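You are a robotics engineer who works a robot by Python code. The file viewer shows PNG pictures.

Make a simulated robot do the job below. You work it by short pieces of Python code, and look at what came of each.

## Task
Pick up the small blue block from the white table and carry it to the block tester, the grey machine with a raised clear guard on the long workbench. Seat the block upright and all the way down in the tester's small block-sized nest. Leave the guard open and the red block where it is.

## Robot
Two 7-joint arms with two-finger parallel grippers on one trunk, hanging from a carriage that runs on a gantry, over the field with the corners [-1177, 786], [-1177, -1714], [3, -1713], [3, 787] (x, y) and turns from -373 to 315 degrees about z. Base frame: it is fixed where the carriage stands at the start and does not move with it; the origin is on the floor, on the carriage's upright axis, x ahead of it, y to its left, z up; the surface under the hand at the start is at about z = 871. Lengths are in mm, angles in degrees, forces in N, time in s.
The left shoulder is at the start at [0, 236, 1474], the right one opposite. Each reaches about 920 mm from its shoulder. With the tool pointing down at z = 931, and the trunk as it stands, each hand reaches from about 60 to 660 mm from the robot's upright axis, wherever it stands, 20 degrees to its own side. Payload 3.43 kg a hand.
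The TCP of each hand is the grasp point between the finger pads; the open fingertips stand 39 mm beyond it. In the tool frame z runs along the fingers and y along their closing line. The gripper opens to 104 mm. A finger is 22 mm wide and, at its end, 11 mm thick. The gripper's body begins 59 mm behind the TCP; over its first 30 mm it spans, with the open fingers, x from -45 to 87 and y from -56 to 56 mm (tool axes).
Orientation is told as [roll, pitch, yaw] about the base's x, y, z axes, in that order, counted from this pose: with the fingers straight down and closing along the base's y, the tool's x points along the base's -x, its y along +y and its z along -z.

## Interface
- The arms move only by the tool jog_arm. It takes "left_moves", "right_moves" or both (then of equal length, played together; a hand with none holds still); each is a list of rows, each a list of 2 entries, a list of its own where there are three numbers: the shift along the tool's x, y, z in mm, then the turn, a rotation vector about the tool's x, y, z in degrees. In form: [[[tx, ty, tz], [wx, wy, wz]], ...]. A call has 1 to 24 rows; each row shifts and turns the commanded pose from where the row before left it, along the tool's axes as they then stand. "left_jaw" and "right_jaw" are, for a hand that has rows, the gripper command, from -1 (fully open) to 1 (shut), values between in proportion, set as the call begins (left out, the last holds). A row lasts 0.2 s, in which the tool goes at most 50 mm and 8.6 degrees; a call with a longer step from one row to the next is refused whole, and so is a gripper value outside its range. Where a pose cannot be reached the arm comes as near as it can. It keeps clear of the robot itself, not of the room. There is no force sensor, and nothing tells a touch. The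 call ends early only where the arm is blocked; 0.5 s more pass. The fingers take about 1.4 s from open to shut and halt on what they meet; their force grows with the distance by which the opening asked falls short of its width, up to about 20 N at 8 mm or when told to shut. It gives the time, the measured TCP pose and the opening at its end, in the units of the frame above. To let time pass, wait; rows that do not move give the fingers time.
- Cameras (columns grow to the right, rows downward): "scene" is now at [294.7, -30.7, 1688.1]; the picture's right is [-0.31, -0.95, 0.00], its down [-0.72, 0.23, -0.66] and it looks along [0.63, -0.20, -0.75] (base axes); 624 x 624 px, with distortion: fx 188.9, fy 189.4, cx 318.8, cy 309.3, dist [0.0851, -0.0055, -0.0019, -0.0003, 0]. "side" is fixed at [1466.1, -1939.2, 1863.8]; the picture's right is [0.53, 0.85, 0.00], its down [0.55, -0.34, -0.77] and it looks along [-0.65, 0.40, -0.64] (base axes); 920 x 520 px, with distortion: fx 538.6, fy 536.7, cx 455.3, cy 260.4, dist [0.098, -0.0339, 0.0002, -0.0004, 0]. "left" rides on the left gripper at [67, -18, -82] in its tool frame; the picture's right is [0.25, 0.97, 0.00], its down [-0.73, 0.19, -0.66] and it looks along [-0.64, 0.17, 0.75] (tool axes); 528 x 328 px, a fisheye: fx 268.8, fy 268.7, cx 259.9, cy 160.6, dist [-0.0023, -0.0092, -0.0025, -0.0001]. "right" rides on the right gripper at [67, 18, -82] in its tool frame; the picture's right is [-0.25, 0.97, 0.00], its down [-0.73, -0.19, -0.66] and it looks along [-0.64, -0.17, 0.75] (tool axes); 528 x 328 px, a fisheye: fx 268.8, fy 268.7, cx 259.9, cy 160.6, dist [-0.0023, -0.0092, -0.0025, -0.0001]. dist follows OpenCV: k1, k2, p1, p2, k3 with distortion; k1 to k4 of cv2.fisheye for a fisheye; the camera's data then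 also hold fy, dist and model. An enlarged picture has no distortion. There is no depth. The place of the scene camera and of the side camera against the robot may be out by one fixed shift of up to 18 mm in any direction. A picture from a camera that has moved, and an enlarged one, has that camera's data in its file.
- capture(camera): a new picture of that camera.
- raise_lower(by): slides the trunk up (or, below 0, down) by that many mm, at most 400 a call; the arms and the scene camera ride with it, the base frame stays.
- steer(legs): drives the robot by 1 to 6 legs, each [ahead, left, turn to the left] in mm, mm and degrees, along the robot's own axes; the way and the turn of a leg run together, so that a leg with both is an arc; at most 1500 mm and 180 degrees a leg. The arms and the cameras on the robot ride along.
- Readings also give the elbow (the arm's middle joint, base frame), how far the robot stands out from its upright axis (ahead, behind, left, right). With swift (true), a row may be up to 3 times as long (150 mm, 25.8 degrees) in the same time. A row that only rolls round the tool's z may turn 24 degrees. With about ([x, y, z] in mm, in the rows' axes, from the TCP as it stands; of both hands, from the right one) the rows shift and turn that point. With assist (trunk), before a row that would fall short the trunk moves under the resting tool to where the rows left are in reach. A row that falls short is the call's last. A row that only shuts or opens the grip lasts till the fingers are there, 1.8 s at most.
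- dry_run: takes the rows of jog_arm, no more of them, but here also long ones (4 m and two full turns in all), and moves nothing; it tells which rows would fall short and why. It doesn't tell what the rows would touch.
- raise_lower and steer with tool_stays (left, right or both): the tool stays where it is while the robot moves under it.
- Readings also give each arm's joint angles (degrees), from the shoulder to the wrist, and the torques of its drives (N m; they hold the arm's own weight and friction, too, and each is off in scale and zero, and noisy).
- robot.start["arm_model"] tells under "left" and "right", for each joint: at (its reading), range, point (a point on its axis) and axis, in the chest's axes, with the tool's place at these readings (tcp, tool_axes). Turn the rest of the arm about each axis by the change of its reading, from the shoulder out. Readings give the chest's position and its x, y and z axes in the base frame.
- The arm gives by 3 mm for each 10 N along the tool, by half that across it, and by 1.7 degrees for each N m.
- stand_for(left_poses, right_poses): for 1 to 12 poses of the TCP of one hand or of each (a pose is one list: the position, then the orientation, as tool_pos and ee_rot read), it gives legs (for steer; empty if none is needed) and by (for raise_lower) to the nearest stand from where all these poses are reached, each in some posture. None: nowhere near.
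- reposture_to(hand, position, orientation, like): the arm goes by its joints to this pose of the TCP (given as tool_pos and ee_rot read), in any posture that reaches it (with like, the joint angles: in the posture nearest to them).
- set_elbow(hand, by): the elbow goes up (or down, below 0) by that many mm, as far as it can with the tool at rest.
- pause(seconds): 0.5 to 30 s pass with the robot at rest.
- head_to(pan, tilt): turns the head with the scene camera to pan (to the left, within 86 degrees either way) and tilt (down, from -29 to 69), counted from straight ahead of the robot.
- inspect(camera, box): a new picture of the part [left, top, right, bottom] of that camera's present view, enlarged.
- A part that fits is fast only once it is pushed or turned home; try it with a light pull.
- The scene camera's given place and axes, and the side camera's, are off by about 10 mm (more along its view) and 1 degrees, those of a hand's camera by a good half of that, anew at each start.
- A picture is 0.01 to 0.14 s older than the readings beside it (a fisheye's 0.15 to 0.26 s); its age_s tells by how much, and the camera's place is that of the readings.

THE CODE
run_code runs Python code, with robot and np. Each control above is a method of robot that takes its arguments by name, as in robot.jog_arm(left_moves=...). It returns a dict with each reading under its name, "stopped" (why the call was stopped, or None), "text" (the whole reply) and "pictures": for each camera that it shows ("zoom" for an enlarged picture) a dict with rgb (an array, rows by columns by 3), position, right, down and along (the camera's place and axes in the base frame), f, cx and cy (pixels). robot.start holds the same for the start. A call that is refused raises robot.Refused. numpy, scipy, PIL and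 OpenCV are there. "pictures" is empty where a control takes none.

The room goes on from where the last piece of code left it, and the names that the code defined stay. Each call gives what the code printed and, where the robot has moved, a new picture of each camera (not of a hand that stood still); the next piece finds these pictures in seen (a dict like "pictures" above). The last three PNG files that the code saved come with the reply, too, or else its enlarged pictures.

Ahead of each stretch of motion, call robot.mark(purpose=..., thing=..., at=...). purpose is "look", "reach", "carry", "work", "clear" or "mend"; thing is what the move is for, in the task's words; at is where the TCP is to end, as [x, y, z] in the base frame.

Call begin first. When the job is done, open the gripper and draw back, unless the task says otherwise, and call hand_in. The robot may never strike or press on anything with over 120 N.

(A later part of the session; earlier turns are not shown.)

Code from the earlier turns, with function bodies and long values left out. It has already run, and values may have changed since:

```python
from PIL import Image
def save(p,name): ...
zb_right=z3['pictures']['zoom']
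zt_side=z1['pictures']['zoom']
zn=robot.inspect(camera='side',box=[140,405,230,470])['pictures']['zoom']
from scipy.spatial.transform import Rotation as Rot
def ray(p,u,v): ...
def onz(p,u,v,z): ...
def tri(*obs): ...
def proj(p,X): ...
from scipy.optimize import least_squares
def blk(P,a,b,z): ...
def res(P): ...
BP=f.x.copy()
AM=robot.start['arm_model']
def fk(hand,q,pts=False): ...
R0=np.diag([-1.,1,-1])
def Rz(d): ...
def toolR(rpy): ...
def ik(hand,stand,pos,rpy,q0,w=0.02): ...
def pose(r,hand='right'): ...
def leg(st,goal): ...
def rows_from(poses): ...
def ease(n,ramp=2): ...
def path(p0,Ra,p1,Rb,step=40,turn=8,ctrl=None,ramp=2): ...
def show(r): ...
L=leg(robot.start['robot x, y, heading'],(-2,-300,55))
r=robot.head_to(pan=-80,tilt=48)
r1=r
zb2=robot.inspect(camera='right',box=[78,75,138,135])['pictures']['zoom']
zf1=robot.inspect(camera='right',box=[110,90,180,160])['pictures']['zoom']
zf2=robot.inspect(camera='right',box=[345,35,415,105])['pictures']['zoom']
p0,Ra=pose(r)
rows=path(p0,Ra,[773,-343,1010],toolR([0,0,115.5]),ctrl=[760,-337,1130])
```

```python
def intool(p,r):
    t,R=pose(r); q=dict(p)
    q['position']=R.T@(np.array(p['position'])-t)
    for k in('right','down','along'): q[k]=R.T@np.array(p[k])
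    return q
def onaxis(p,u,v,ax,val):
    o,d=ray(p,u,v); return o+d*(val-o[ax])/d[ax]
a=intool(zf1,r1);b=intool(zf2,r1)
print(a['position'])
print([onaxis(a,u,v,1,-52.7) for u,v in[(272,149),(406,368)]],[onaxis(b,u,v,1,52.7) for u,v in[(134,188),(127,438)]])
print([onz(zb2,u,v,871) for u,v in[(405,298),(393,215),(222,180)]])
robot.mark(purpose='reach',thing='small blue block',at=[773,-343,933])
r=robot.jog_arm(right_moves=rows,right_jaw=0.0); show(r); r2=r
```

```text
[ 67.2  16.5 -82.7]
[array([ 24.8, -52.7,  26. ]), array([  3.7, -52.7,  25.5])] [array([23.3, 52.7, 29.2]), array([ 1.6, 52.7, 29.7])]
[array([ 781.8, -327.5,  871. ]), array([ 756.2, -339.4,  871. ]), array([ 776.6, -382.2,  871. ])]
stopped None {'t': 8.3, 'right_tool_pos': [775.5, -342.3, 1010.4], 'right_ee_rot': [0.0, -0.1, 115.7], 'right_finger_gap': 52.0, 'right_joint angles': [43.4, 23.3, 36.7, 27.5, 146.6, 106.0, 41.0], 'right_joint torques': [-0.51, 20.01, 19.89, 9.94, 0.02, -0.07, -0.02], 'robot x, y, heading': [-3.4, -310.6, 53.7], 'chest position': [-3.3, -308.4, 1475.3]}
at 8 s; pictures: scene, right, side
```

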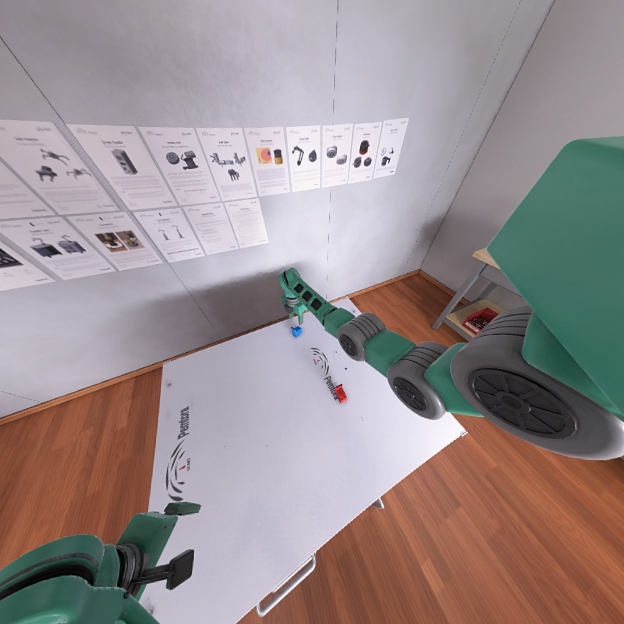

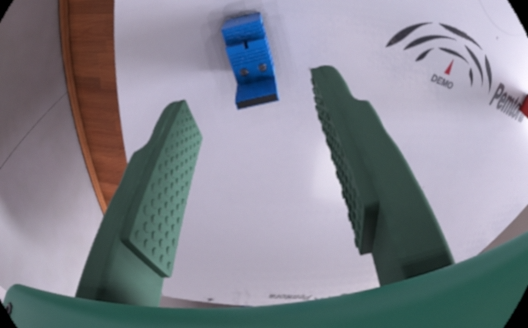

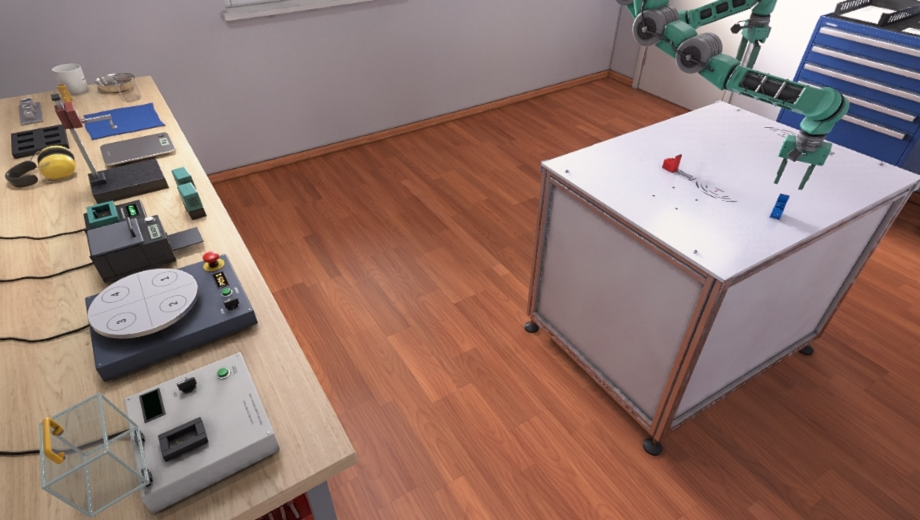

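```python
zb3=robot.inspect(camera='right',box=[195,5,305,115])['pictures']['zoom']
zs3=robot.inspect(camera='side',box=[730,130,870,230])['pictures']['zoom']
zc3=robot.inspect(camera='scene',box=[265,280,325,340])['pictures']['zoom']
a=intool(seen['right'],r2)
print([onaxis(a,u,v,1,-26.7) for u,v in[(184,100),(202,137)]])
```

```text
[array([ 23.1, -26.7,  20.1]), array([  1.5, -26.7,  20.7])]
at 8 s; pictures: 026_zoom.png, 027_zoom.png, 028_zoom.png
```

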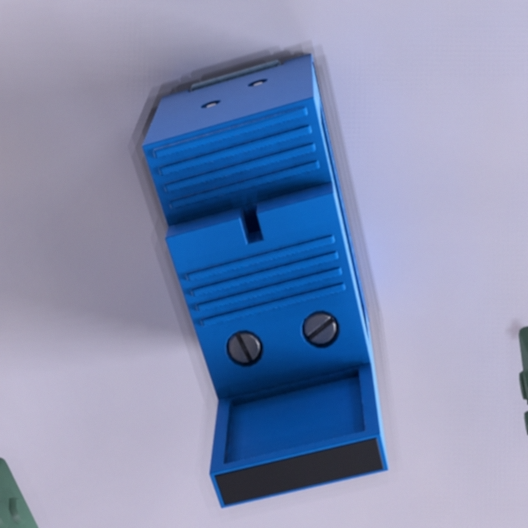

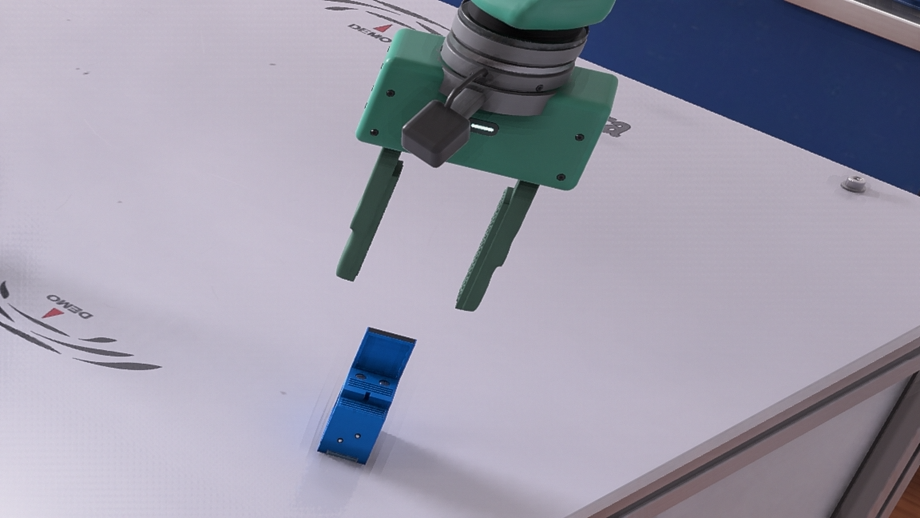

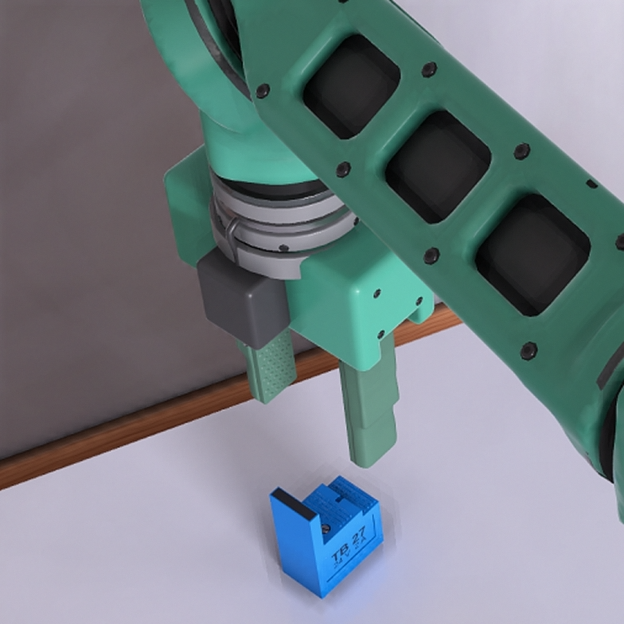

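```python
zf3=robot.inspect(camera='right',box=[150,85,220,155])['pictures']['zoom']
zf4=robot.inspect(camera='right',box=[290,55,360,125])['pictures']['zoom']
zf5=robot.inspect(camera='right',box=[90,60,470,310])['pictures']['zoom']
```

```text
at 8 s; pictures: 029_zoom.png, 030_zoom.png, 031_zoom.png
```

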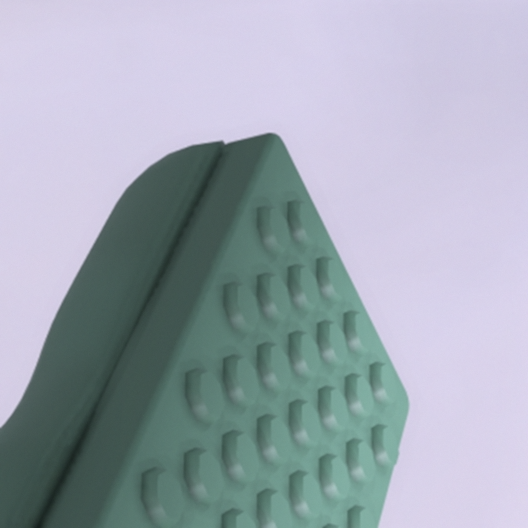

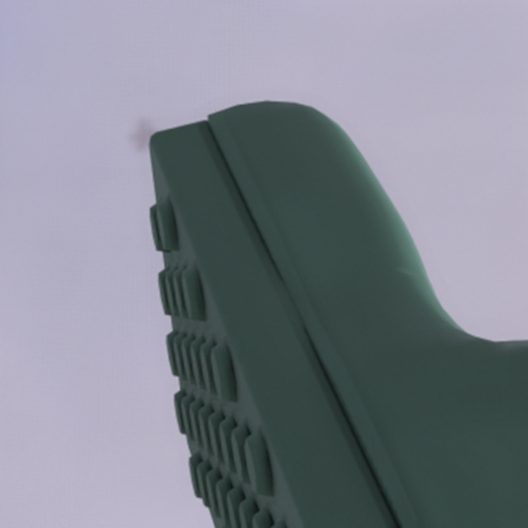

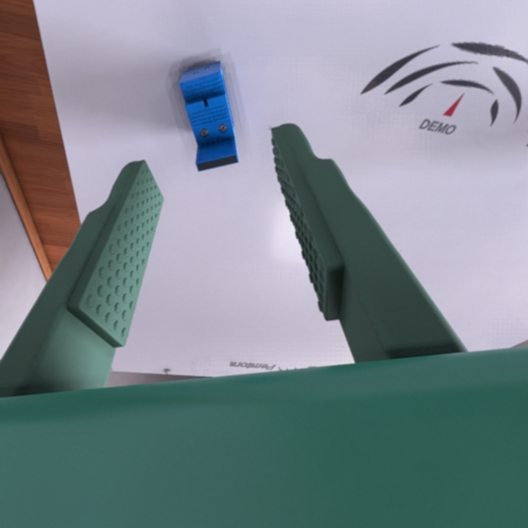

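```python
def adj(p,R,d):
    # d: shift(3), rotvec deg(3) in frame R (tool or base)
    q=dict(p); Q=R@Rot.from_rotvec(np.radians(d[3:6])).as_matrix()@R.T
    q['position']=np.array(p['position'])+R@d[:3]
    for k in('right','down','along'): q[k]=Q@np.array(p[k])
    return q
def bpts(L,W,H,h1,t,h2,a2):
    return {'A':(-L/2,W/2,0),'B':(-L/2,-W/2,0),'C':(L/2,-W/2,0),'D':(L/2,W/2,0),
     'fbl':(-L/2,-W/2,H),'fbo':(-L/2,W/2,H),'ffl':(-L/2+t,-W/2,H),'ffo':(-L/2+t,W/2,H),'ll':(L/2,-W/2,h1),'lo':(L/2,W/2,h1),
     'fin0':(-L/2+t,-W/2,h2),'fin0o':(-L/2+t,W/2,h2),'ml':(a2,-W/2,h2),'mo':(a2,W/2,h2)}
OB={'r0':(zb_right,robot.start,[('A',303,197),('B',263,158),('C',157,212),('fbl',293,301),('fbo',335,338),('ffl',279,309),('ffo',320,346),('ll',166,283),('lo',210,320),('fin0',265,248),('ml',196,281),('mo',239,318)]),
'r1':(zb2,r1,[('A',405,298),('B',393,215),('C',222,180),('fbl',286,327),('fbo',303,412),('ffl',261,321),('ffo',278,408),('ll',159,232),('lo',180,319),('ml',197,252),('mo',217,338),('fin0',308,274)]),
'r2':(zb3,r2,[('C',311,54),('D',160,98),('ll',314,97),('lo',142,146),('ml',332,193),('mo',166,237),('ffl',381,433),('ffo',209,472),('fbl',388,470),('fbo',221,507),('fin0',370,364),('fin0o',218,399)])}
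def fit(useside=True,prior=1):
  def res(P):
    pts=bpts(*P[3:10]); d=P[10:16]; r=[]; zt=P[16]
    for i,(k,(p,rr,obs)) in enumerate(OB.items()):
        c=adj(p,pose(rr)[1],d); e=P[20+6*i:26+6*i]; c=adj(c,np.eye(3),e)
        for n,u,v in obs: r+=list((proj(c,blk(P,*pts[n])+[0,0,zt])[0]-[u,v])/1.0)
        r+=list(e[:3]/0.8)+list(e[3:]/0.08)
    r+=list(d[:3]/4*prior)+list(d[3:]/0.5*prior)+[zt/2]
    return np.array(r)
  f=least_squares(res,np.r_[BP[:10],np.zeros(28)]); return f
f=fit(); np.set_printoptions(precision=2,suppress=True)
print(f.x[:10],np.degrees(f.x[2]),'cam',f.x[10:16],'zt',f.x[16],f.x[20:],np.abs(f.fun).max())
# finger rays in tool frame
for nm,p,rr,uv,y in [('L104a',zf1,r1,(272,149),-52),('L104b',zf1,r1,(406,368),-52),('R104a',zf2,r1,(134,188),52),('R104b',zf2,r1,(127,438),52),('L52a',zf3,r2,(276,133),-26),('L52b',zf3,r2,(410,403),-26),('R52a',zf4,r2,(149,137),26)]:
    o,dd=ray(intool(p,rr),*uv); print(nm,o,dd/dd[2],'at z=39',o+dd*(39-o[2])/dd[2])
```

```text
[ 776.9  -340.19   -1.13   45.95   27.     64.25   32.87    6.2    38.41
   10.92] -64.84917810676234 cam [-10.4   -1.56   7.56  -0.49  -0.26  -0.19] zt 1.8898981362018605 [-0.08 -0.28  0.08 -0.04 -0.02 -0.02  0.3   0.37  0.4  -0.04 -0.03  0.04
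 -0.22 -0.09 -0.78 -0.05  0.09 -0.02] 2.5995508831065623
L104a [ 67.21  16.55 -82.73] [-0.39 -0.64  1.  ] at z=39 [ 19.68 -60.99  39.  ]
L104b [ 67.21  16.55 -82.73] [-0.59 -0.64  1.  ] at z=39 [ -4.19 -61.37  39.  ]
R104a [ 67.21  16.55 -82.73] [-0.39  0.32  1.  ] at z=39 [19.47 55.85 39.  ]
R104b [ 67.21  16.55 -82.73] [-0.58  0.32  1.  ] at z=39 [-3.87 55.69 39.  ]
L52a [ 67.15  19.51 -82.42] [-0.43 -0.45  1.  ] at z=39 [ 15.04 -34.54  39.  ]
L52b [ 67.15  19.51 -82.42] [-0.64 -0.45  1.  ] at z=39 [-10.89 -34.64  39.  ]
R52a [ 67.15  19.51 -82.42] [-0.43  0.09  1.  ] at z=39 [14.72 30.72 39.  ]
at 8 s; pictures: none, as the robot has not moved
```

```python
NOM=np.array([67.,18,-82])
def camtool(p,rr,d):
    q=intool(p,rr); q['position']=NOM.copy(); return adj(q,np.eye(3),d)
def toworld(q,t,R):
    w=dict(q); w['position']=t+R@q['position']
    for k in('right','down','along'): w[k]=R@q[k]
    return w
FO=[(zf1,r1,(272,149),1,-1,104),(zf1,r1,(406,368),-1,-1,104),(zf2,r1,(134,188),1,1,104),(zf2,r1,(127,438),-1,1,104),(zf3,r2,(276,133),1,-1,52),(zf3,r2,(410,403),-1,-1,52),(zf4,r2,(149,137),1,1,52)]
SO=[('C',318,451),('D',364,464),('fbl',368,327),('fbo',416,339)]
CO=[('A',281,570),('B',323,599),('C',383,542),('fbo',270,493),('ffo',279,487),('ffl',320,514),('fbl',311,520),('lo',339,476),('ll',380,502)]
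def res(P):
    pts=bpts(*P[3:10]); d=P[10:16]; r=[]; zt=P[16]; z104,z52,hw=P[17:20]; dy=P[38]
    for i,(k,(p,rr,obs)) in enumerate(OB.items()):
        c=toworld(camtool(p,rr,d),*pose(rr)); e=P[20+6*i:26+6*i]; c=adj(c,np.eye(3),e)
        for n,u,v in obs: r+=list((proj(c,blk(P,*pts[n])+[0,0,zt])[0]-[u,v])/1.0)
        r+=list(e[:3]/1.0)+list(e[3:]/0.08)
    for p,rr,uv,sx,sy,g in FO:
        r+=list((proj(camtool(p,rr,d),np.array([sx*hw,sy*(g/2+dy),z104 if g==104 else z52]))[0]-uv)/3)
    r+=list(d[:3]/10)+list(d[3:]/0.6)+[zt/2,(z104-38.5)/1,(hw-10.7)/0.3,(dy-0.7)/0.5]
    return np.array(r)
f=least_squares(res,np.r_[BP[:10],np.zeros(7),39,29,11,np.zeros(18),0.7]); P=f.x; PF=P.copy()
print(P[:10],np.degrees(P[2]),'cam',P[10:16],'zt',P[16],'tips',P[17:20],P[38],P[20:38],np.abs(f.fun).max())
CAL=P[10:16].copy()
pts=bpts(*P[3:10])
def shifted(p,obs):
    g=least_squares(lambda s: np.r_[np.concatenate([proj(adj(p,np.eye(3),np.r_[s,0,0,0]),blk(P,*pts[n])+[0,0,P[16]])[0]-[u,v] for n,u,v in obs]),s*0.05],np.zeros(3)); print(g.x,np.abs(g.fun).max()); return adj(p,np.eye(3),np.r_[g.x,0,0,0])
cs=shifted(zs3,SO); cc=shifted(zc3,CO)
t,R=pose(r2)
tips=np.array([t+R@[sx*11,sy*26.7,P[18]] for sx in(1,-1) for sy in(1,-1)])
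print(proj(cs,tips),proj(cc,tips))
from PIL import ImageDraw
def overlay(p,X,name,c=None):
    im=Image.fromarray(p['rgb']); dr=ImageDraw.Draw(im)
    for u,v in proj(c or p,X): dr.ellipse([u-2,v-2,u+2,v+2],outline=(255,0,0))
    im.save(name)
overlay(zs3,tips,'a.png',cs); overlay(zc3,tips,'b.png',cc)
print('nest depth')
for top,bot in [((619,258),(636,297)),((294,405),(316,442))]:
    T=onz(zn,*top,958); o,d=ray(zn,*bot); s=((T-o)[:2]@d[:2])/(d[:2]@d[:2]); print(T,o+s*d)
```

```text
[ 777.11 -337.72   -1.13   45.79   26.89   63.88   32.73    6.17   38.19
   10.88] -64.78288864357295 cam [-12.76  -1.46  10.3   -0.39  -0.23  -0.23] zt 0.01634359989731653 tips [38.4  28.21 10.67] 0.8857210476287737 [-0.19  0.23  0.2  -0.01 -0.03  0.02  0.63  0.02  0.33 -0.04 -0.04  0.03
 -0.44 -0.25 -0.53 -0.05  0.11 -0.02] 2.7407447194220538
[-8.17  0.21 16.59] 1.6878639850965556
[4.62 9.5  8.39] 3.146108696223905
[[357.57 280.03]
 [457.09 306.68]
 [363.64 263.16]
 [462.4  289.36]] [[382.83 429.29]
 [297.92 375.04]
 [351.03 459.11]
 [265.8  403.47]]
nest depth
[  740.39 -2029.59   958.  ] [  740.46 -2030.17   942.03]
[  740.32 -2101.55   958.  ] [  740.37 -2101.75   942.36]
at 8 s; pictures: a.png, b.png
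```

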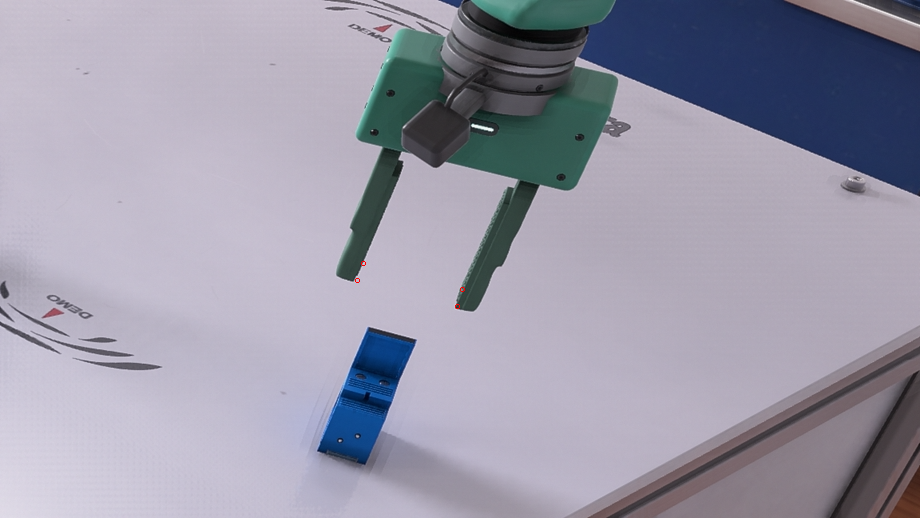

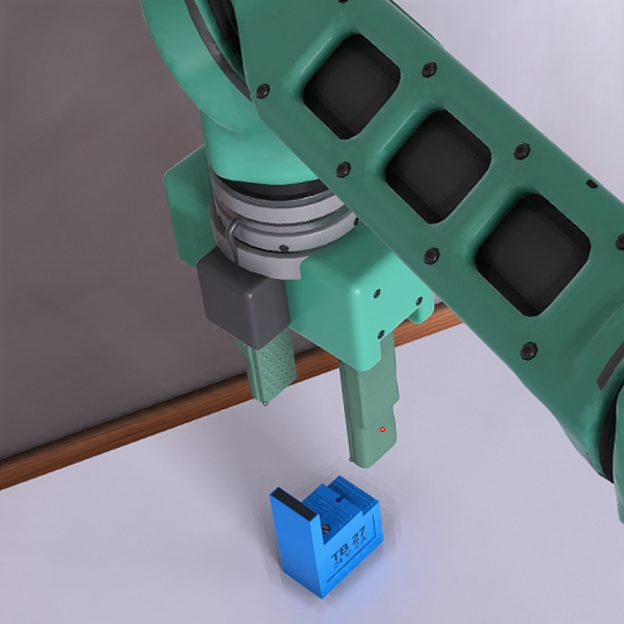

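```python
DIM=PF[3:10].copy(); BPT=bpts(*DIM)
def fitblock(c,obs,x0):
    def rs(x):
        R=Rot.from_rotvec(np.radians(x[3:])).as_matrix()@np.diag([1.,-1,-1])
        return np.concatenate([proj(c,x[:3]+R@np.array(BPT[n]))[0]-[u,v] for n,u,v in obs])
    g=least_squares(rs,x0); return g.x,np.abs(g.fun).max()
x,e=fitblock(camtool(zb3,r2,CAL),OB['r2'][2],[0,0,139,0,0,0]); print(x,e)
t,R=pose(r2); print(t+R@x[:3])
yawb=np.degrees(PF[2])+180; print(yawb)
dx=x[0]-2.0; dy=x[1]; dz=x[2]-45.0
rows=path(np.zeros(3),np.eye(3),[dx,dy,dz],Rot.from_euler('z',x[5],degrees=True).as_matrix(),step=25,ctrl=[dx,dy,dz*0.4])
print(np.array(rows).reshape(-1,6))
```

```text
[ -3.22  -4.72 138.74   0.64   0.08   0.76] 1.3614922081918053
[ 778.26 -337.13  871.67]
115.21711135642705
[[-0.83 -0.75  6.38  0.    0.    0.06]
 [-1.45 -1.31 13.54  0.    0.    0.13]
 [-1.64 -1.47 22.26  0.    0.    0.19]
 [-0.98 -0.88 24.61  0.    0.    0.19]
 [-0.29 -0.26 17.71  0.    0.    0.13]
 [-0.04 -0.03  9.24  0.    0.    0.06]]
at 8 s; pictures: none, as the robot has not moved
```

```python
rows=path(np.zeros(3),np.eye(3),[dx,dy,dz],Rot.from_euler('z',0.6,degrees=True).as_matrix(),step=25,ctrl=[dx,dy,dz*0.4])
robot.mark(purpose='reach',thing='small blue block',at=[777,-336,917])
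r=robot.jog_arm(right_moves=rows); show(r); r3=r
if not r['stopped']:
    r=robot.jog_arm(right_moves=[[[0,0,0],[0,0,0]]],right_jaw=1.0); show(r); r4=r
zg=robot.inspect(camera='right',box=[170,40,370,240])['pictures']['zoom']
zgs=robot.inspect(camera='side',box=[740,170,830,230])['pictures']['zoom']
zgc=robot.inspect(camera='scene',box=[272,305,322,350])['pictures']['zoom']
```

```text
stopped None {'t': 9.9, 'right_tool_pos': [775.5, -335.7, 915.9], 'right_ee_rot': [0.1, -0.1, 115.1], 'right_finger_gap': 52.0, 'right_joint angles': [42.7, 39.2, 13.3, 19.4, 155.2, 85.6, 50.9], 'right_joint torques': [0.01, 21.17, 19.1, 9.27, 0.07, 0.01, -0.08], 'robot x, y, heading': [-3.4, -310.6, 53.7], 'chest position': [-3.5, -308.4, 1475.3]}
stopped None {'t': 11.1, 'right_tool_pos': [775.4, -335.7, 916.7], 'right_ee_rot': [0.1, -0.1, 115.1], 'right_finger_gap': 26.8, 'right_joint angles': [42.7, 38.9, 13.7, 19.6, 155.1, 85.8, 50.8], 'right_joint torques': [-0.27, 21.44, 17.89, 8.97, -0.08, 0.02, -0.04], 'robot x, y, heading': [-3.4, -310.6, 53.7], 'chest position': [-3.4, -308.4, 1475.3]}
at 11 s; pictures: scene, right, side, 034_zoom.png, 035_zoom.png, 036_zoom.png
```

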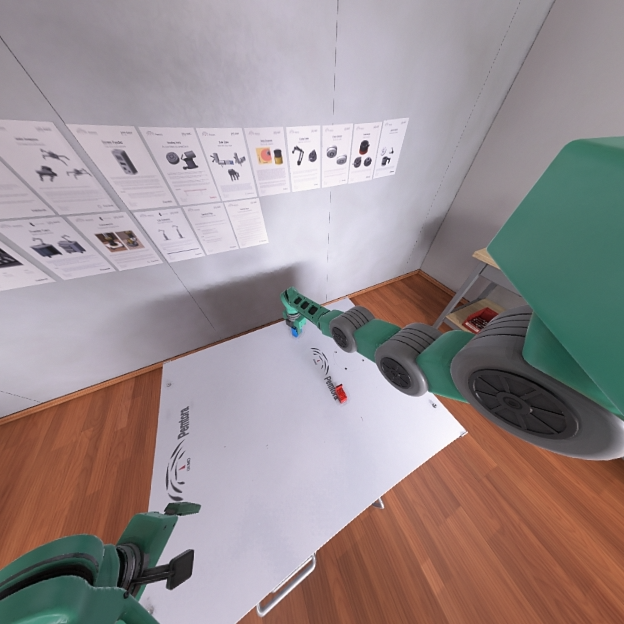

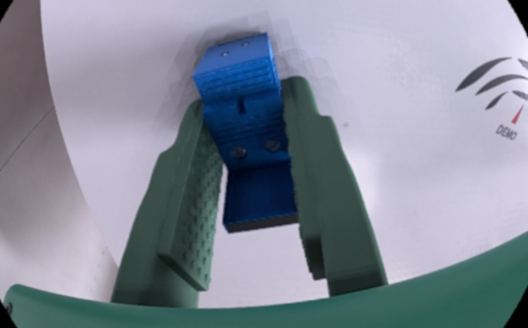

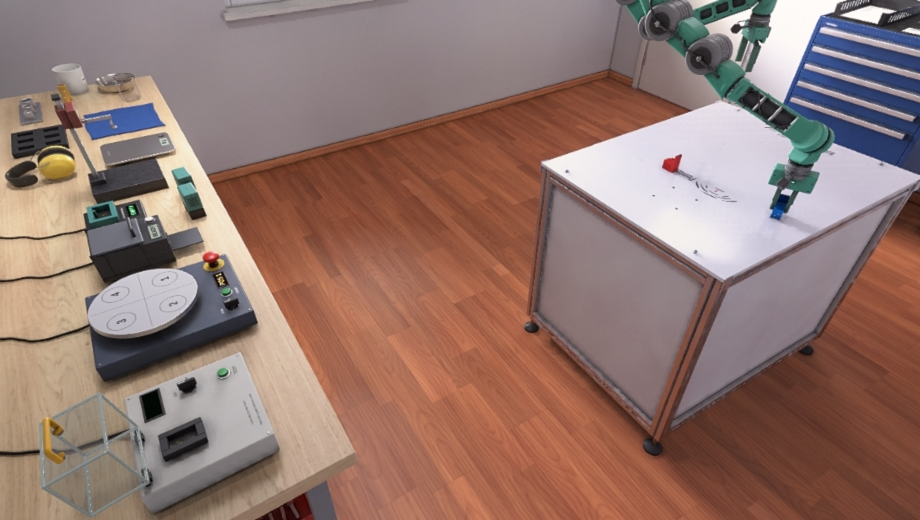

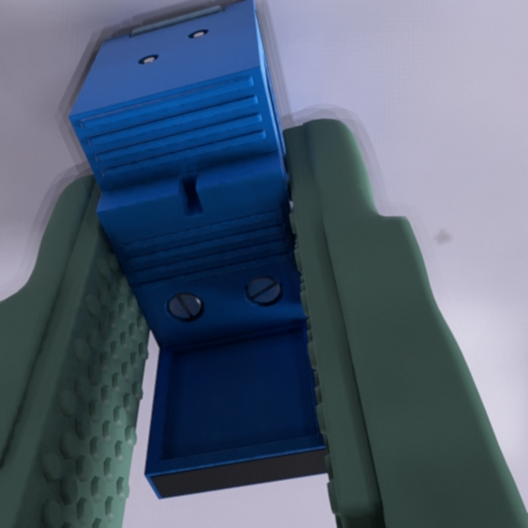

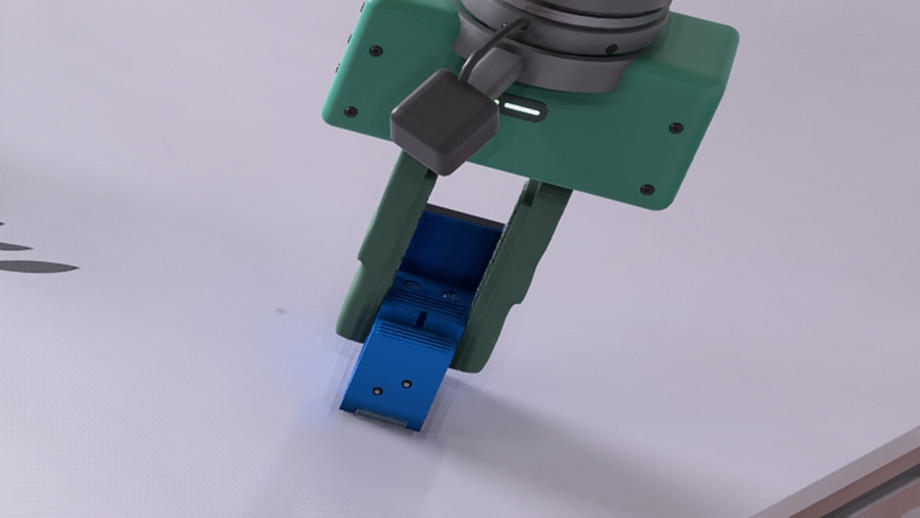

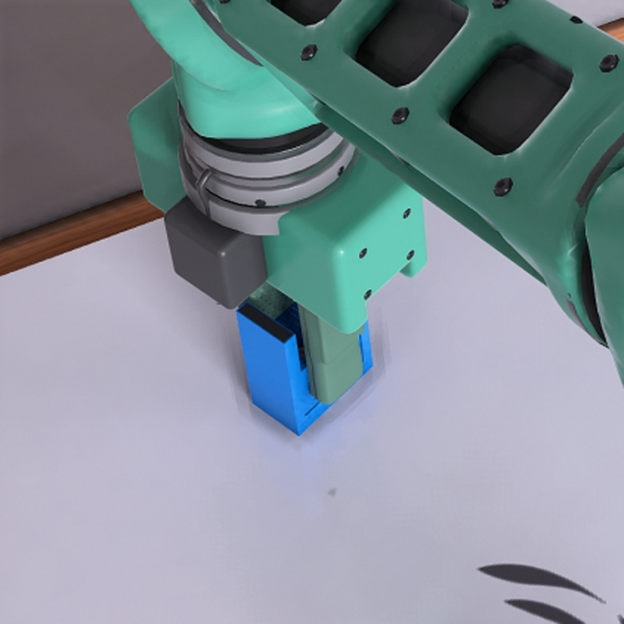

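```python
zg0=robot.inspect(camera='right',box=[180,20,300,110])['pictures']['zoom']
t,R=pose(r4)
cc2=adj(zgc,np.eye(3),np.r_[4.62,9.5,8.39,0,0,0]); ct=intool(cc2,r4)
print('rear box',[ (uv,y,onaxis(ct,*uv,1,y)) for uv in[(232,240),(230,308),(166,215),(176,272)] for y in(-15,0,15)])
cs2=intool(adj(zgs,np.eye(3),np.r_[-8.17,0.21,16.59,0,0,0]),r4)
print('front box',[onaxis(cs2,*uv,0,x) for uv in[(445,175),(445,72)] for x in(60,87)])
# guard
sh=np.r_[-8.17,0.21,16.59,0,0,0]
for z in(945,950):
    H1=onz(zt_side,427,405,z);H2=onz(zt_side,393,251,z)
    print('hinge',H1,H2)
    for uv,X in[((311,315),H1[0]),((143,408),H1[0]),((276,492),H1[0]),((289,152),H2[0]),((131,232),H2[0])]: print(uv,onaxis(zt_side,*uv,0,X))
```

```text
rear box [((232, 240), -15, array([-15.54, -15.  , -59.57])), ((232, 240), 0, array([-27.32,   0.  , -82.95])), ((232, 240), 15, array([ -39.11,   15.  , -106.34])), ((230, 308), -15, array([-22.45, -15.  , -22.97])), ((230, 308), 0, array([-34.01,   0.  , -47.54])), ((230, 308), 15, array([-45.57,  15.  , -72.11])), ((166, 215), -15, array([ -43.59,  -15.  , -102.06])), ((166, 215), 0, array([ -54.47,    0.  , -124.07])), ((166, 215), 15, array([ -65.34,   15.  , -146.08])), ((176, 272), -15, array([-44.42, -15.  , -68.64])), ((176, 272), 0, array([-55.27,   0.  , -91.73])), ((176, 272), 15, array([ -66.12,   15.  , -114.83]))]
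front box [array([ 60.  ,  12.35, -73.41]), array([ 87.  ,  13.18, -87.77]), array([  60.  ,   25.37, -110.37]), array([  87.  ,   25.99, -124.13])]
hinge [  769.28 -2131.14   945.  ] [  641.27 -2132.06   945.  ]
(311, 315) [  769.28 -2152.34  1065.18]
(143, 408) [  769.28 -2241.05  1049.78]
(276, 492) [  769.28 -2220.42   930.22]
(289, 152) [  641.27 -2150.16  1066.  ]
(131, 232) [  641.27 -2240.5   1052.15]
hinge [  773.07 -2130.09   950.  ] [  645.75 -2131.01   950.  ]
(311, 315) [  773.07 -2151.18  1069.52]
(143, 408) [  773.07 -2239.41  1054.21]
(276, 492) [  773.07 -2218.89   935.3 ]
(289, 152) [  645.75 -2149.01  1070.34]
(131, 232) [  645.75 -2238.86  1056.56]
at 11 s; pictures: 038_zoom.png
```

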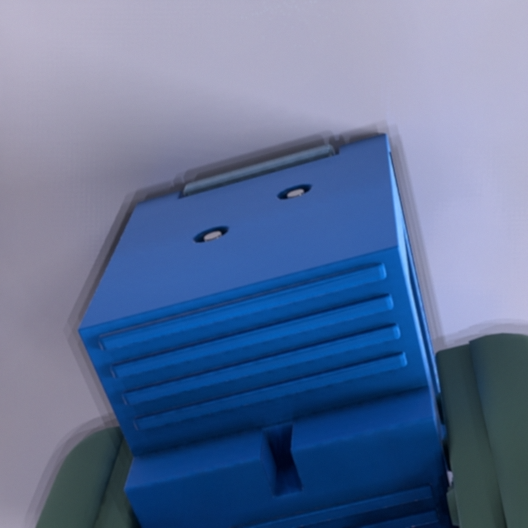

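```python
t,R=pose(r4)
tgt=np.array([735,-375,1095.])
for n in range(6,20):
    ps=[]
    for s in ease(n,2):
        p=(1-s)**2*t+2*s*(1-s)*(t+[0,0,130])+s*s*tgt
        ps.append((p,Rz(50*max(0,(s-0.06)/0.94))@R))
    rows=rows_from(ps)
    if max(np.linalg.norm(q[0]) for q in rows)<=40 and max(np.linalg.norm(q[1]) for q in rows)<=8.3: break
print(n,robot.dry_run(right_moves=rows)['text'])
robot.mark(purpose='carry',thing='small blue block',at=[712,-2066,990])
r=robot.jog_arm(right_moves=rows); show(r); r5=r
if not r['stopped'] and 24<r['right_finger_gap']<29:
    st=r['robot x, y, heading']; L=leg(st,(-1,-1710,st[2])); print(L)
    r=robot.steer(legs=[L]); print(r['text']); r6=r
```

```text
9 every row is in reach
stopped None {'t': 13.4, 'right_tool_pos': [732.1, -376.8, 1095.8], 'right_ee_rot': [-0.1, 0.2, 164.9], 'right_finger_gap': 0.0, 'right_joint angles': [46.0, 3.0, 64.4, 31.0, 138.1, 121.7, -19.4], 'right_joint torques': [-0.24, 17.47, 20.45, 10.21, 0.0, -0.01, -0.02], 'robot x, y, heading': [-3.4, -310.6, 53.7], 'chest position': [-4.1, -309.1, 1482.1]}
at 13 s; pictures: scene, right, side
```

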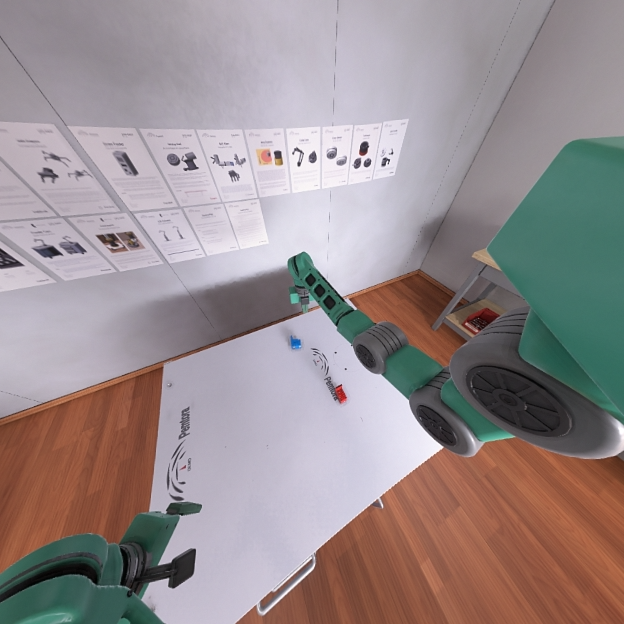

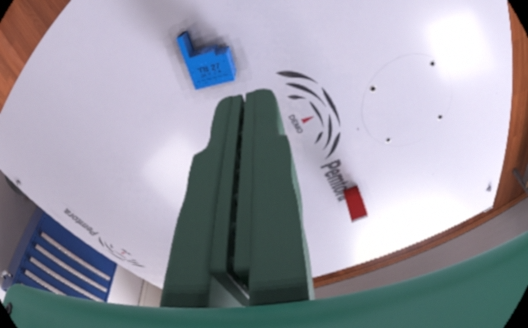

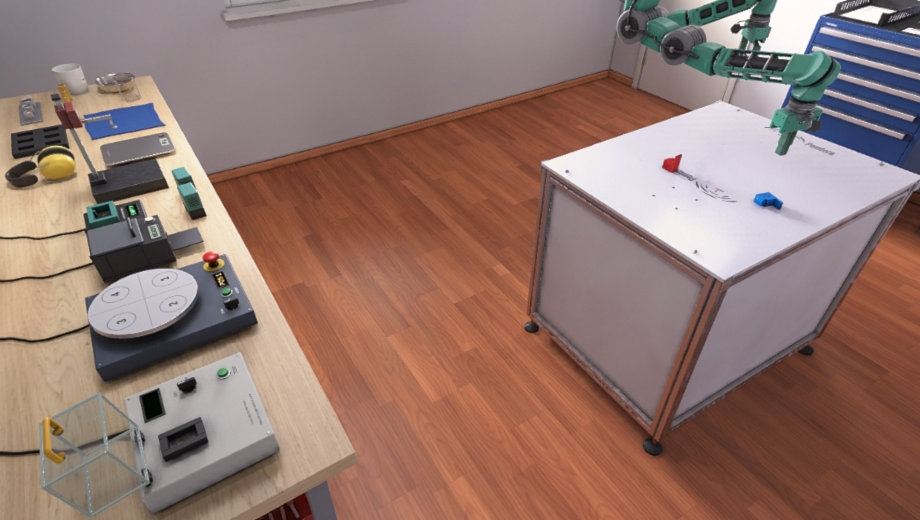

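```python
zl=robot.inspect(camera='right',box=[165,15,255,105])['pictures']['zoom']
zls=robot.inspect(camera='side',box=[730,175,810,225])['pictures']['zoom']
zlc=robot.inspect(camera='scene',box=[278,325,314,361])['pictures']['zoom']
print(r5['text'])
```

```text
t: 13.4
left_tool_pos: [257.6, 90.7, 1133.7]
left_ee_rot: [0.0, 0.0, 53.4]
left_finger_gap: 104.1
left_joint angles: [-23.7, 19.5, 10.6, 87.2, 108.5, 161.0, 132.2]
left_joint torques: [-0.3, 16.74, 13.23, 10.78, 0.05, -0.15, 0.15]
left_elbow: [-46.4, -85.5, 1208.9]
right_tool_pos: [732.1, -376.8, 1095.8]
right_ee_rot: [-0.1, 0.2, 164.9]
right_finger_gap: 0.0
right_joint angles: [46.0, 3.0, 64.4, 31.0, 138.1, 121.7, -19.4]
right_joint torques: [-0.24, 17.47, 20.45, 10.21, 0.0, -0.01, -0.02]
right_elbow: [356.5, -425.3, 1293.0]
right joints allow a turn about the tool's z of: [200.0, -160.0]
trunk travel left (down, up): [-488.0, 152.0]
robot x, y, heading: [-3.4, -310.6, 53.7]
stands out: [539.0, 100.0, 329.0, 727.0]
chest position: [-4.1, -309.1, 1482.1]
chest axes: [[0.5943, 0.8043, -0.0001], [-0.8043, 0.5943, 0.0001], [0.0001, 0.0, 1.0]]
head pan, tilt: [-80.0, 48.0]
at 13 s; pictures: 042_zoom.png, 043_zoom.png, 044_zoom.png
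```

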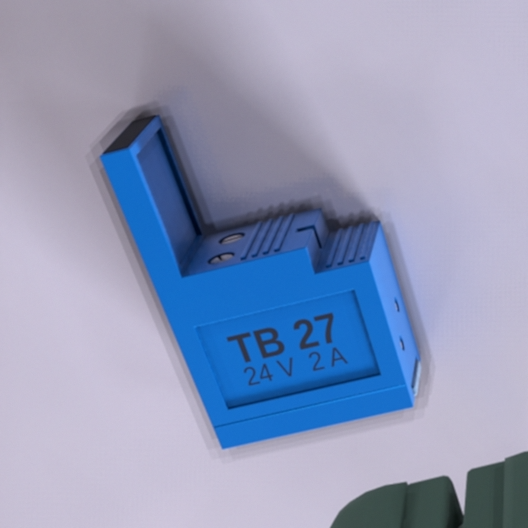

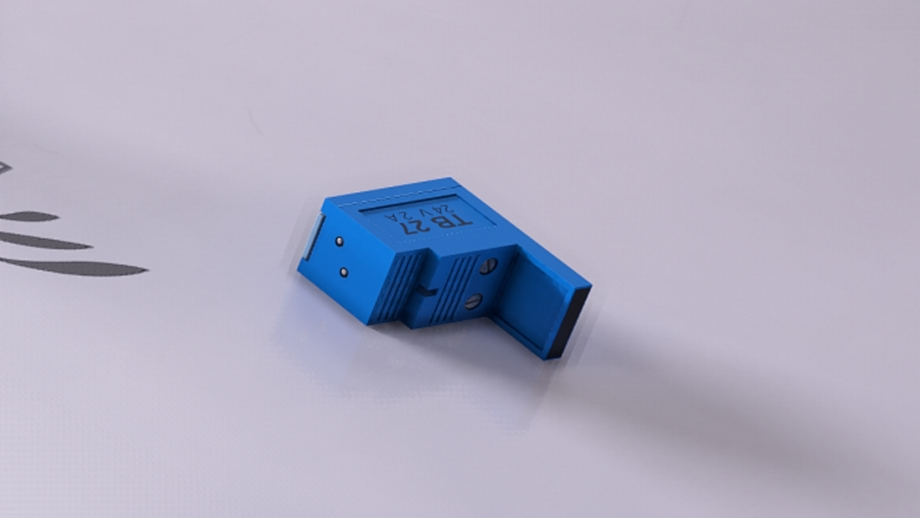

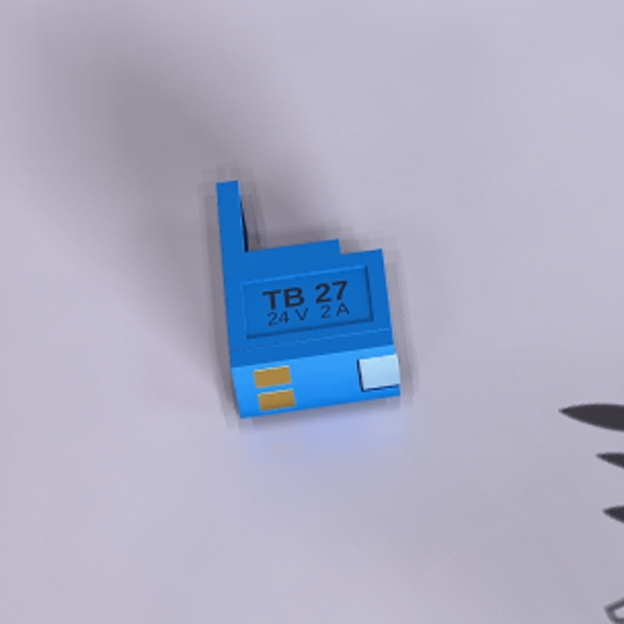

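```python
zfc=robot.inspect(camera='right',box=[200,70,300,170])['pictures']['zoom']
zfs=robot.inspect(camera='side',box=[745,90,865,165])['pictures']['zoom']
zred=robot.inspect(camera='side',box=[640,140,710,185])['pictures']['zoom']
```

```text
at 13 s; pictures: 045_zoom.png, 046_zoom.png, 047_zoom.png
```

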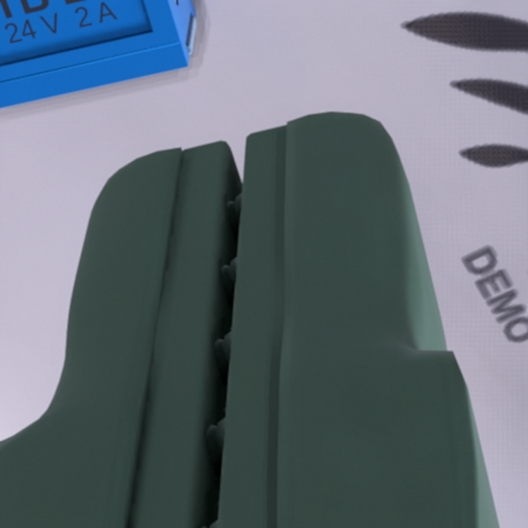

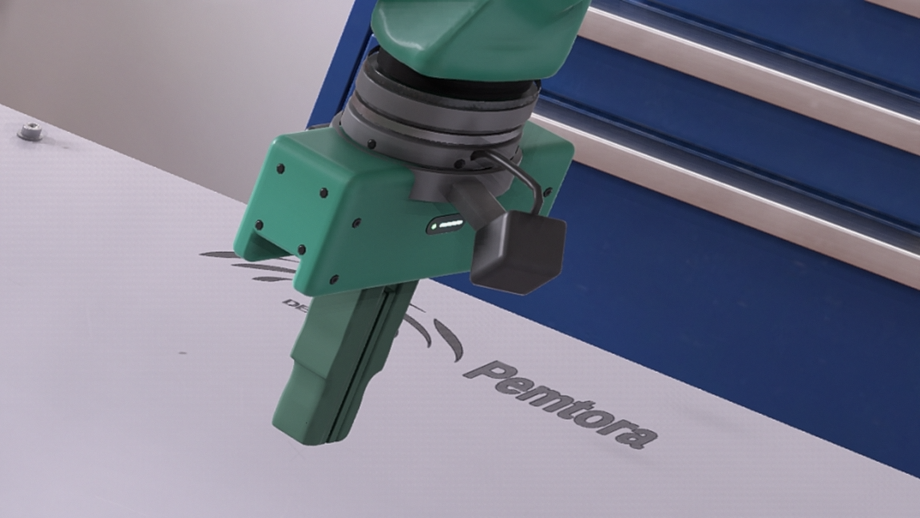

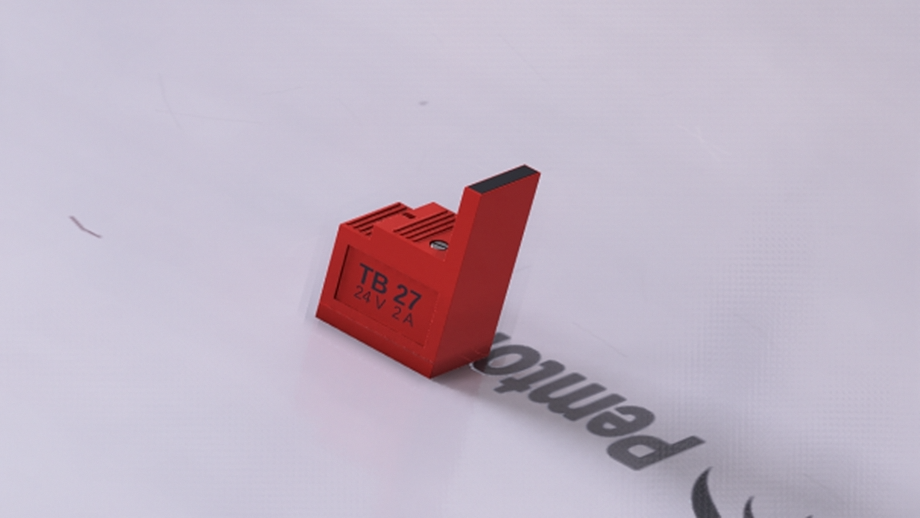

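```python
for nm,p,rr,uv in [('g0',zfc,r5,(231,141)),('g0',zfc,r5,(247,134)),('g27',zg0,r4,(437,352)),('g52',zf4,r2,(149,137)),('g104',zf2,r1,(134,188))]:
    print(nm,onaxis(camtool(p,rr,CAL),*uv,0,10.67))
OL=[('B',223,449),('C',414,406),('fbl',100,155),('ffl',129,149),('fin0',181,276),('ml',307,245),('ll',369,260),('lo',381,220),('mo',321,209),('ffo',159,115),('fbo',137,118)]
cw=toworld(camtool(zl,r5,CAL),*pose(r5))
def lyingR(th): 
    a=np.array([np.cos(th),np.sin(th),0]); b=np.array([0,0,-1.]); return np.stack([a,b,np.cross(a,b)],1)
g=least_squares(lambda x: np.concatenate([proj(cw,x[:3]+lyingR(x[3])@np.array(BPT[n]))[0]-[u,v] for n,u,v in OL]),[720,-330,884,np.radians(-100)])
print(g.x,np.degrees(g.x[3]),g.fun)
LB=g.x.copy(); RL=lyingR(LB[3])
OLS=[('B',451,178),('C',326,198),('fbl',592,285),('ffl',577,289),('ll',396,253),('lo',366,325),('fbo',561,357),('ffo',544,360)]
cs3=adj(zls,np.eye(3),np.r_[-8.17,0.21,16.59,0,0,0])
g=least_squares(lambda x: np.concatenate([proj(cs3,np.r_[x[:2],884.5]+lyingR(x[2])@np.array(BPT[n]))[0]-[u,v] for n,u,v in OLS]),[720,-330,np.radians(-100)])
print(g.x,np.degrees(g.x[2]),g.fun)
print(DIM, 'fin centre',LB[:3]+RL@[-19.8,0,52])
```

```text
g0 [10.67 -0.33 19.04]
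g0 [10.67  0.88 19.54]
g27 [10.67 14.11 24.73]
g52 [10.67 26.62 28.11]
g104 [10.67 53.07 38.19]
[ 694.88 -304.39  885.29   -1.86] -106.69266344701586 [ 0.15 -0.98 -0.47 -0.05  0.95 -0.24  0.89 -1.76  0.97  1.06 -0.74  1.9
  0.58  0.15 -0.35  0.08  1.02 -1.47  0.84 -1.4  -4.    2.66]
[ 697.74 -303.74   -1.85] -106.13408008655358 [-0.64 -1.79  1.34 -0.36  0.39  0.67 -1.47 -0.29  1.86  0.58  1.17  0.19
 -1.46  0.51 -1.17  0.57]
[45.79 26.89 63.88 32.73  6.17 38.19 10.88] fin centre [ 750.37 -300.36  885.29]
at 13 s; pictures: none, as the robot has not moved
```

```python
LB=np.array([695.6,-304.2,884.5,np.radians(-106.5)]); RL=lyingR(LB[3])
def tipz(g): return 19.3+0.183*g
def rpy(R): return Rot.from_matrix(R@R0.T).as_euler('xyz',degrees=True)
def fin_grasp(al):
    s,c=np.sin(np.radians(al)),np.cos(np.radians(al))
    z=np.array([0,c,-s]); x=np.array([0,s,c]); Rb=np.stack([x,np.cross(z,x),z],1)   # tool axes in block frame
    tip=np.array([-19.8,13.45-(2.5+11*s),53.0])     # tip centre at 28 mm opening
    return tip-z*tipz(28),Rb
def ikR(st,p,R,q0): return ik('right',st,p,rpy(R),q0)
for al in(12,15,18):
  for dz in(-100,-130,-160):
    st=(-3.4,-310.6,53.7,1482+dz)
    pb,Rb=fin_grasp(al); pg=LB[:3]+RL@pb; Rg=RL@Rb
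    q,e=ikR(st,pg,Rg,np.array([46,20,40,25,140,110,-20.])); print(al,dz,'grasp',pg,rpy(Rg),q.round(),round(e,1))
    RU=Rz(np.degrees(LB[3])); oU=np.array([735,-305,871.])
    for s in (0.33,0.66,1):
        Rm=Rot.from_rotvec(Rot.from_matrix(RU@RL.T).as_rotvec()*s).as_matrix()@Rg
        pm=pg+(oU+RU@pb-pg)*s+[0,0,40*np.sin(np.pi*s)]
        q,e=ikR(st,pm,Rm,q)
    T,A,J=fk('right',q,True); W=lambda X: Rz(st[2])@X+[st[0],st[1],st[3]]
    print('    set',pm,q.round(),round(e,1),'elbow',W(J[3]),'wrist',W(J[5]))
    q2,e=ikR(st,oU+RU@[-10,0,45],RU@np.diag([1.,-1,-1]),np.array([46,20,40,25,140,110,80.])); print('    regrasp',q2.round(),round(e,1))
    q3,e=ik('right',(-2,-1710,53.7,st[3]),[705,-2076,1040],[0,0,-90],np.array([78,10,60,30,140,120,-150.])); print('    nest',q3.round(),round(e,1))
```

```text
12 -100 grasp [ 756.91 -301.71  899.73] [  0.  -12.  163.5] [ 41.  40.  22.  18. 150. 110.  -7.] 0.0
    set [ 726.02 -281.69  929.08] [20. -9. 19. 70. 83. 58. 76.] 0.0 elbow [ 221.48 -426.79 1069.97] wrist [ 524.88 -222.02  973.7 ]
    regrasp [ 38.  14.  44.  32. 145. 109.  87.] 0.0
    nest [  77.    8.   67.   27.  135.  127. -159.] 0.0
12 -130 grasp [ 756.91 -301.71  899.73] [  0.  -12.  163.5] [ 41.  36.  29.  19. 147. 116. -10.] 0.0
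    set [ 726.02 -281.69  929.08] [ 20. -13.  25.  72.  86.  59.  71.] 0.0 elbow [ 216.72 -430.   1044.62] wrist [ 524.88 -222.01  973.7 ]
    regrasp [ 38.  13.  48.  33. 142. 114.  84.] 0.0
    nest [  77.    9.   70.   25.  132.  132. -162.] 0.0
12 -160 grasp [ 756.91 -301.71  899.73] [  0.  -12.  163.5] [ 41.  33.  35.  19. 144. 121. -12.] 0.0
    set [ 726.02 -281.69  929.08] [ 20. -16.  30.  74.  88.  60.  66.] 0.0 elbow [ 213.45 -432.21 1019.3 ] wrist [ 524.88 -222.01  973.69]
    regrasp [ 38.  12.  52.  33. 140. 119.  82.] 0.0
    nest [  77.   10.   74.   22.  129.  135. -164.] 0.0
15 -100 grasp [ 758.1  -302.06  899.99] [  0.  -15.  163.5] [ 42.  48.  13.  16. 152. 110.  -8.] 0.0
    set [ 725.77 -281.62  930.32] [20. -7. 15. 75. 88. 58. 70.] 0.0 elbow [ 219.75 -428.17 1066.71] wrist [ 527.14 -222.68  985.86]
    regrasp [ 38.  14.  44.  32. 145. 109.  87.] 0.0
    nest [  77.    8.   67.   27.  135.  127. -159.] 0.0
15 -130 grasp [ 758.1  -302.06  899.99] [  0.  -15.  163.5] [ 42.  42.  23.  16. 148. 117. -11.] 0.0
    set [ 725.77 -281.62  930.32] [ 20. -12.  24.  75.  91.  60.  66.] 0.0 elbow [ 216.1  -430.61 1043.03] wrist [ 527.14 -222.68  985.86]
    regrasp [ 38.  13.  48.  33. 142. 114.  84.] 0.0
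    nest [  77.    9.   70.   25.  132.  132. -162.] 0.0
15 -160 grasp [ 758.1  -302.06  899.99] [  0.  -15.  163.5] [ 42.  39.  30.  16. 145. 122. -14.] 0.0
    set [ 725.77 -281.62  930.32] [ 20. -16.  30.  77.  93.  61.  61.] 0.0 elbow [ 213.68 -432.23 1018.72] wrist [ 527.15 -222.68  985.86]
    regrasp [ 38.  12.  52.  33. 140. 119.  82.] 0.0
    nest [  77.   10.   74.   22.  129.  135. -164.] 0.0
18 -100 grasp [ 759.28 -302.41  900.18] [  0.  -18.  163.5] [ 42.  63.  -7.  17. 154. 108.  -8.] 0.3
    set [ 725.59 -281.56  931.55] [20.  0. -0. 87. 94. 60. 64.] 0.0 elbow [ 218.28 -429.4  1058.56] wrist [ 530.02 -223.53  997.85]
    regrasp [ 38.  14.  44.  32. 145. 109.  87.] 0.0
    nest [  77.    8.   67.   27.  135.  127. -159.] 0.0
18 -130 grasp [ 759.28 -302.41  900.18] [  0.  -18.  163.5] [ 42.  50.  14.  15. 149. 117. -12.] 0.0
    set [ 725.59 -281.56  931.55] [ 20. -10.  19.  80.  96.  61.  60.] 0.0 elbow [ 216.08 -430.86 1039.18] wrist [ 530.02 -223.53  997.85]
    regrasp [ 38.  13.  48.  33. 142. 114.  84.] 0.0
    nest [  77.    9.   70.   25.  132.  132. -162.] 0.0
18 -160 grasp [ 759.28 -302.41  900.18] [  0.  -18.  163.5] [ 42.  45.  24.  14. 146. 123. -15.] 0.0
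    set [ 725.59 -281.56  931.55] [ 20. -14.  28.  80.  98.  63.  55.] 0.0 elbow [ 214.58 -431.85 1016.64] wrist [ 530.02 -223.53  997.85]
    regrasp [ 38.  12.  52.  33. 140. 119.  82.] 0.0
    nest [  77.   10.   74.   22.  129.  135. -164.] 0.0
at 13 s; pictures: none, as the robot has not moved
```

```python
pb,Rb=fin_grasp(15); pg=LB[:3]+RL@pb; Rg=RL@Rb
robot.mark(purpose='mend',thing='small blue block',at=[float(v) for v in pg])
r=robot.raise_lower(by=-120); show(r); print(r['left_tool_pos'])
t,R=pose(r); pre=pg-Rg[:,2]*45
rows=path(t,R,pre,Rg,step=25,turn=5,ctrl=pg-Rg[:,2]*75)
print(len(rows),robot.dry_run(right_moves=rows+[[[0,0,45],[0,0,0]]])['text'])
r=robot.jog_arm(right_moves=rows,right_jaw=0.46); show(r); r7=r
zl2=robot.inspect(camera='right',box=[170,20,370,200])['pictures']['zoom']
zls2=robot.inspect(camera='side',box=[730,160,830,230])['pictures']['zoom']
```

```text
stopped None {'t': 15.4, 'right_tool_pos': [732.4, -376.5, 975.7], 'right_ee_rot': [0.0, 0.1, 164.8], 'right_finger_gap': 0.0, 'right_joint angles': [46.0, 3.1, 64.3, 30.7, 138.3, 121.3, -19.1], 'right_joint torques': [-0.35, 16.57, 20.17, 10.68, 0.02, -0.15, 0.01], 'robot x, y, heading': [-3.4, -310.6, 53.7], 'chest position': [-3.2, -308.1, 1362.6]}
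[257.1, 90.3, 1012.8]
7 every row is in reach
stopped None {'t': 17.3, 'right_tool_pos': [770.6, -302.0, 942.8], 'right_ee_rot': [0.1, -15.2, 163.8], 'right_finger_gap': 27.9, 'right_joint angles': [42.0, 45.3, 23.0, 16.6, 144.9, 122.0, -14.2], 'right_joint torques': [-0.07, 23.84, 20.86, 10.16, 0.14, 0.39, -0.1], 'robot x, y, heading': [-3.4, -310.6, 53.7], 'chest position': [-3.6, -309.3, 1359.2]}
at 17 s; pictures: scene, right, left, side, 051_zoom.png, 052_zoom.png
```

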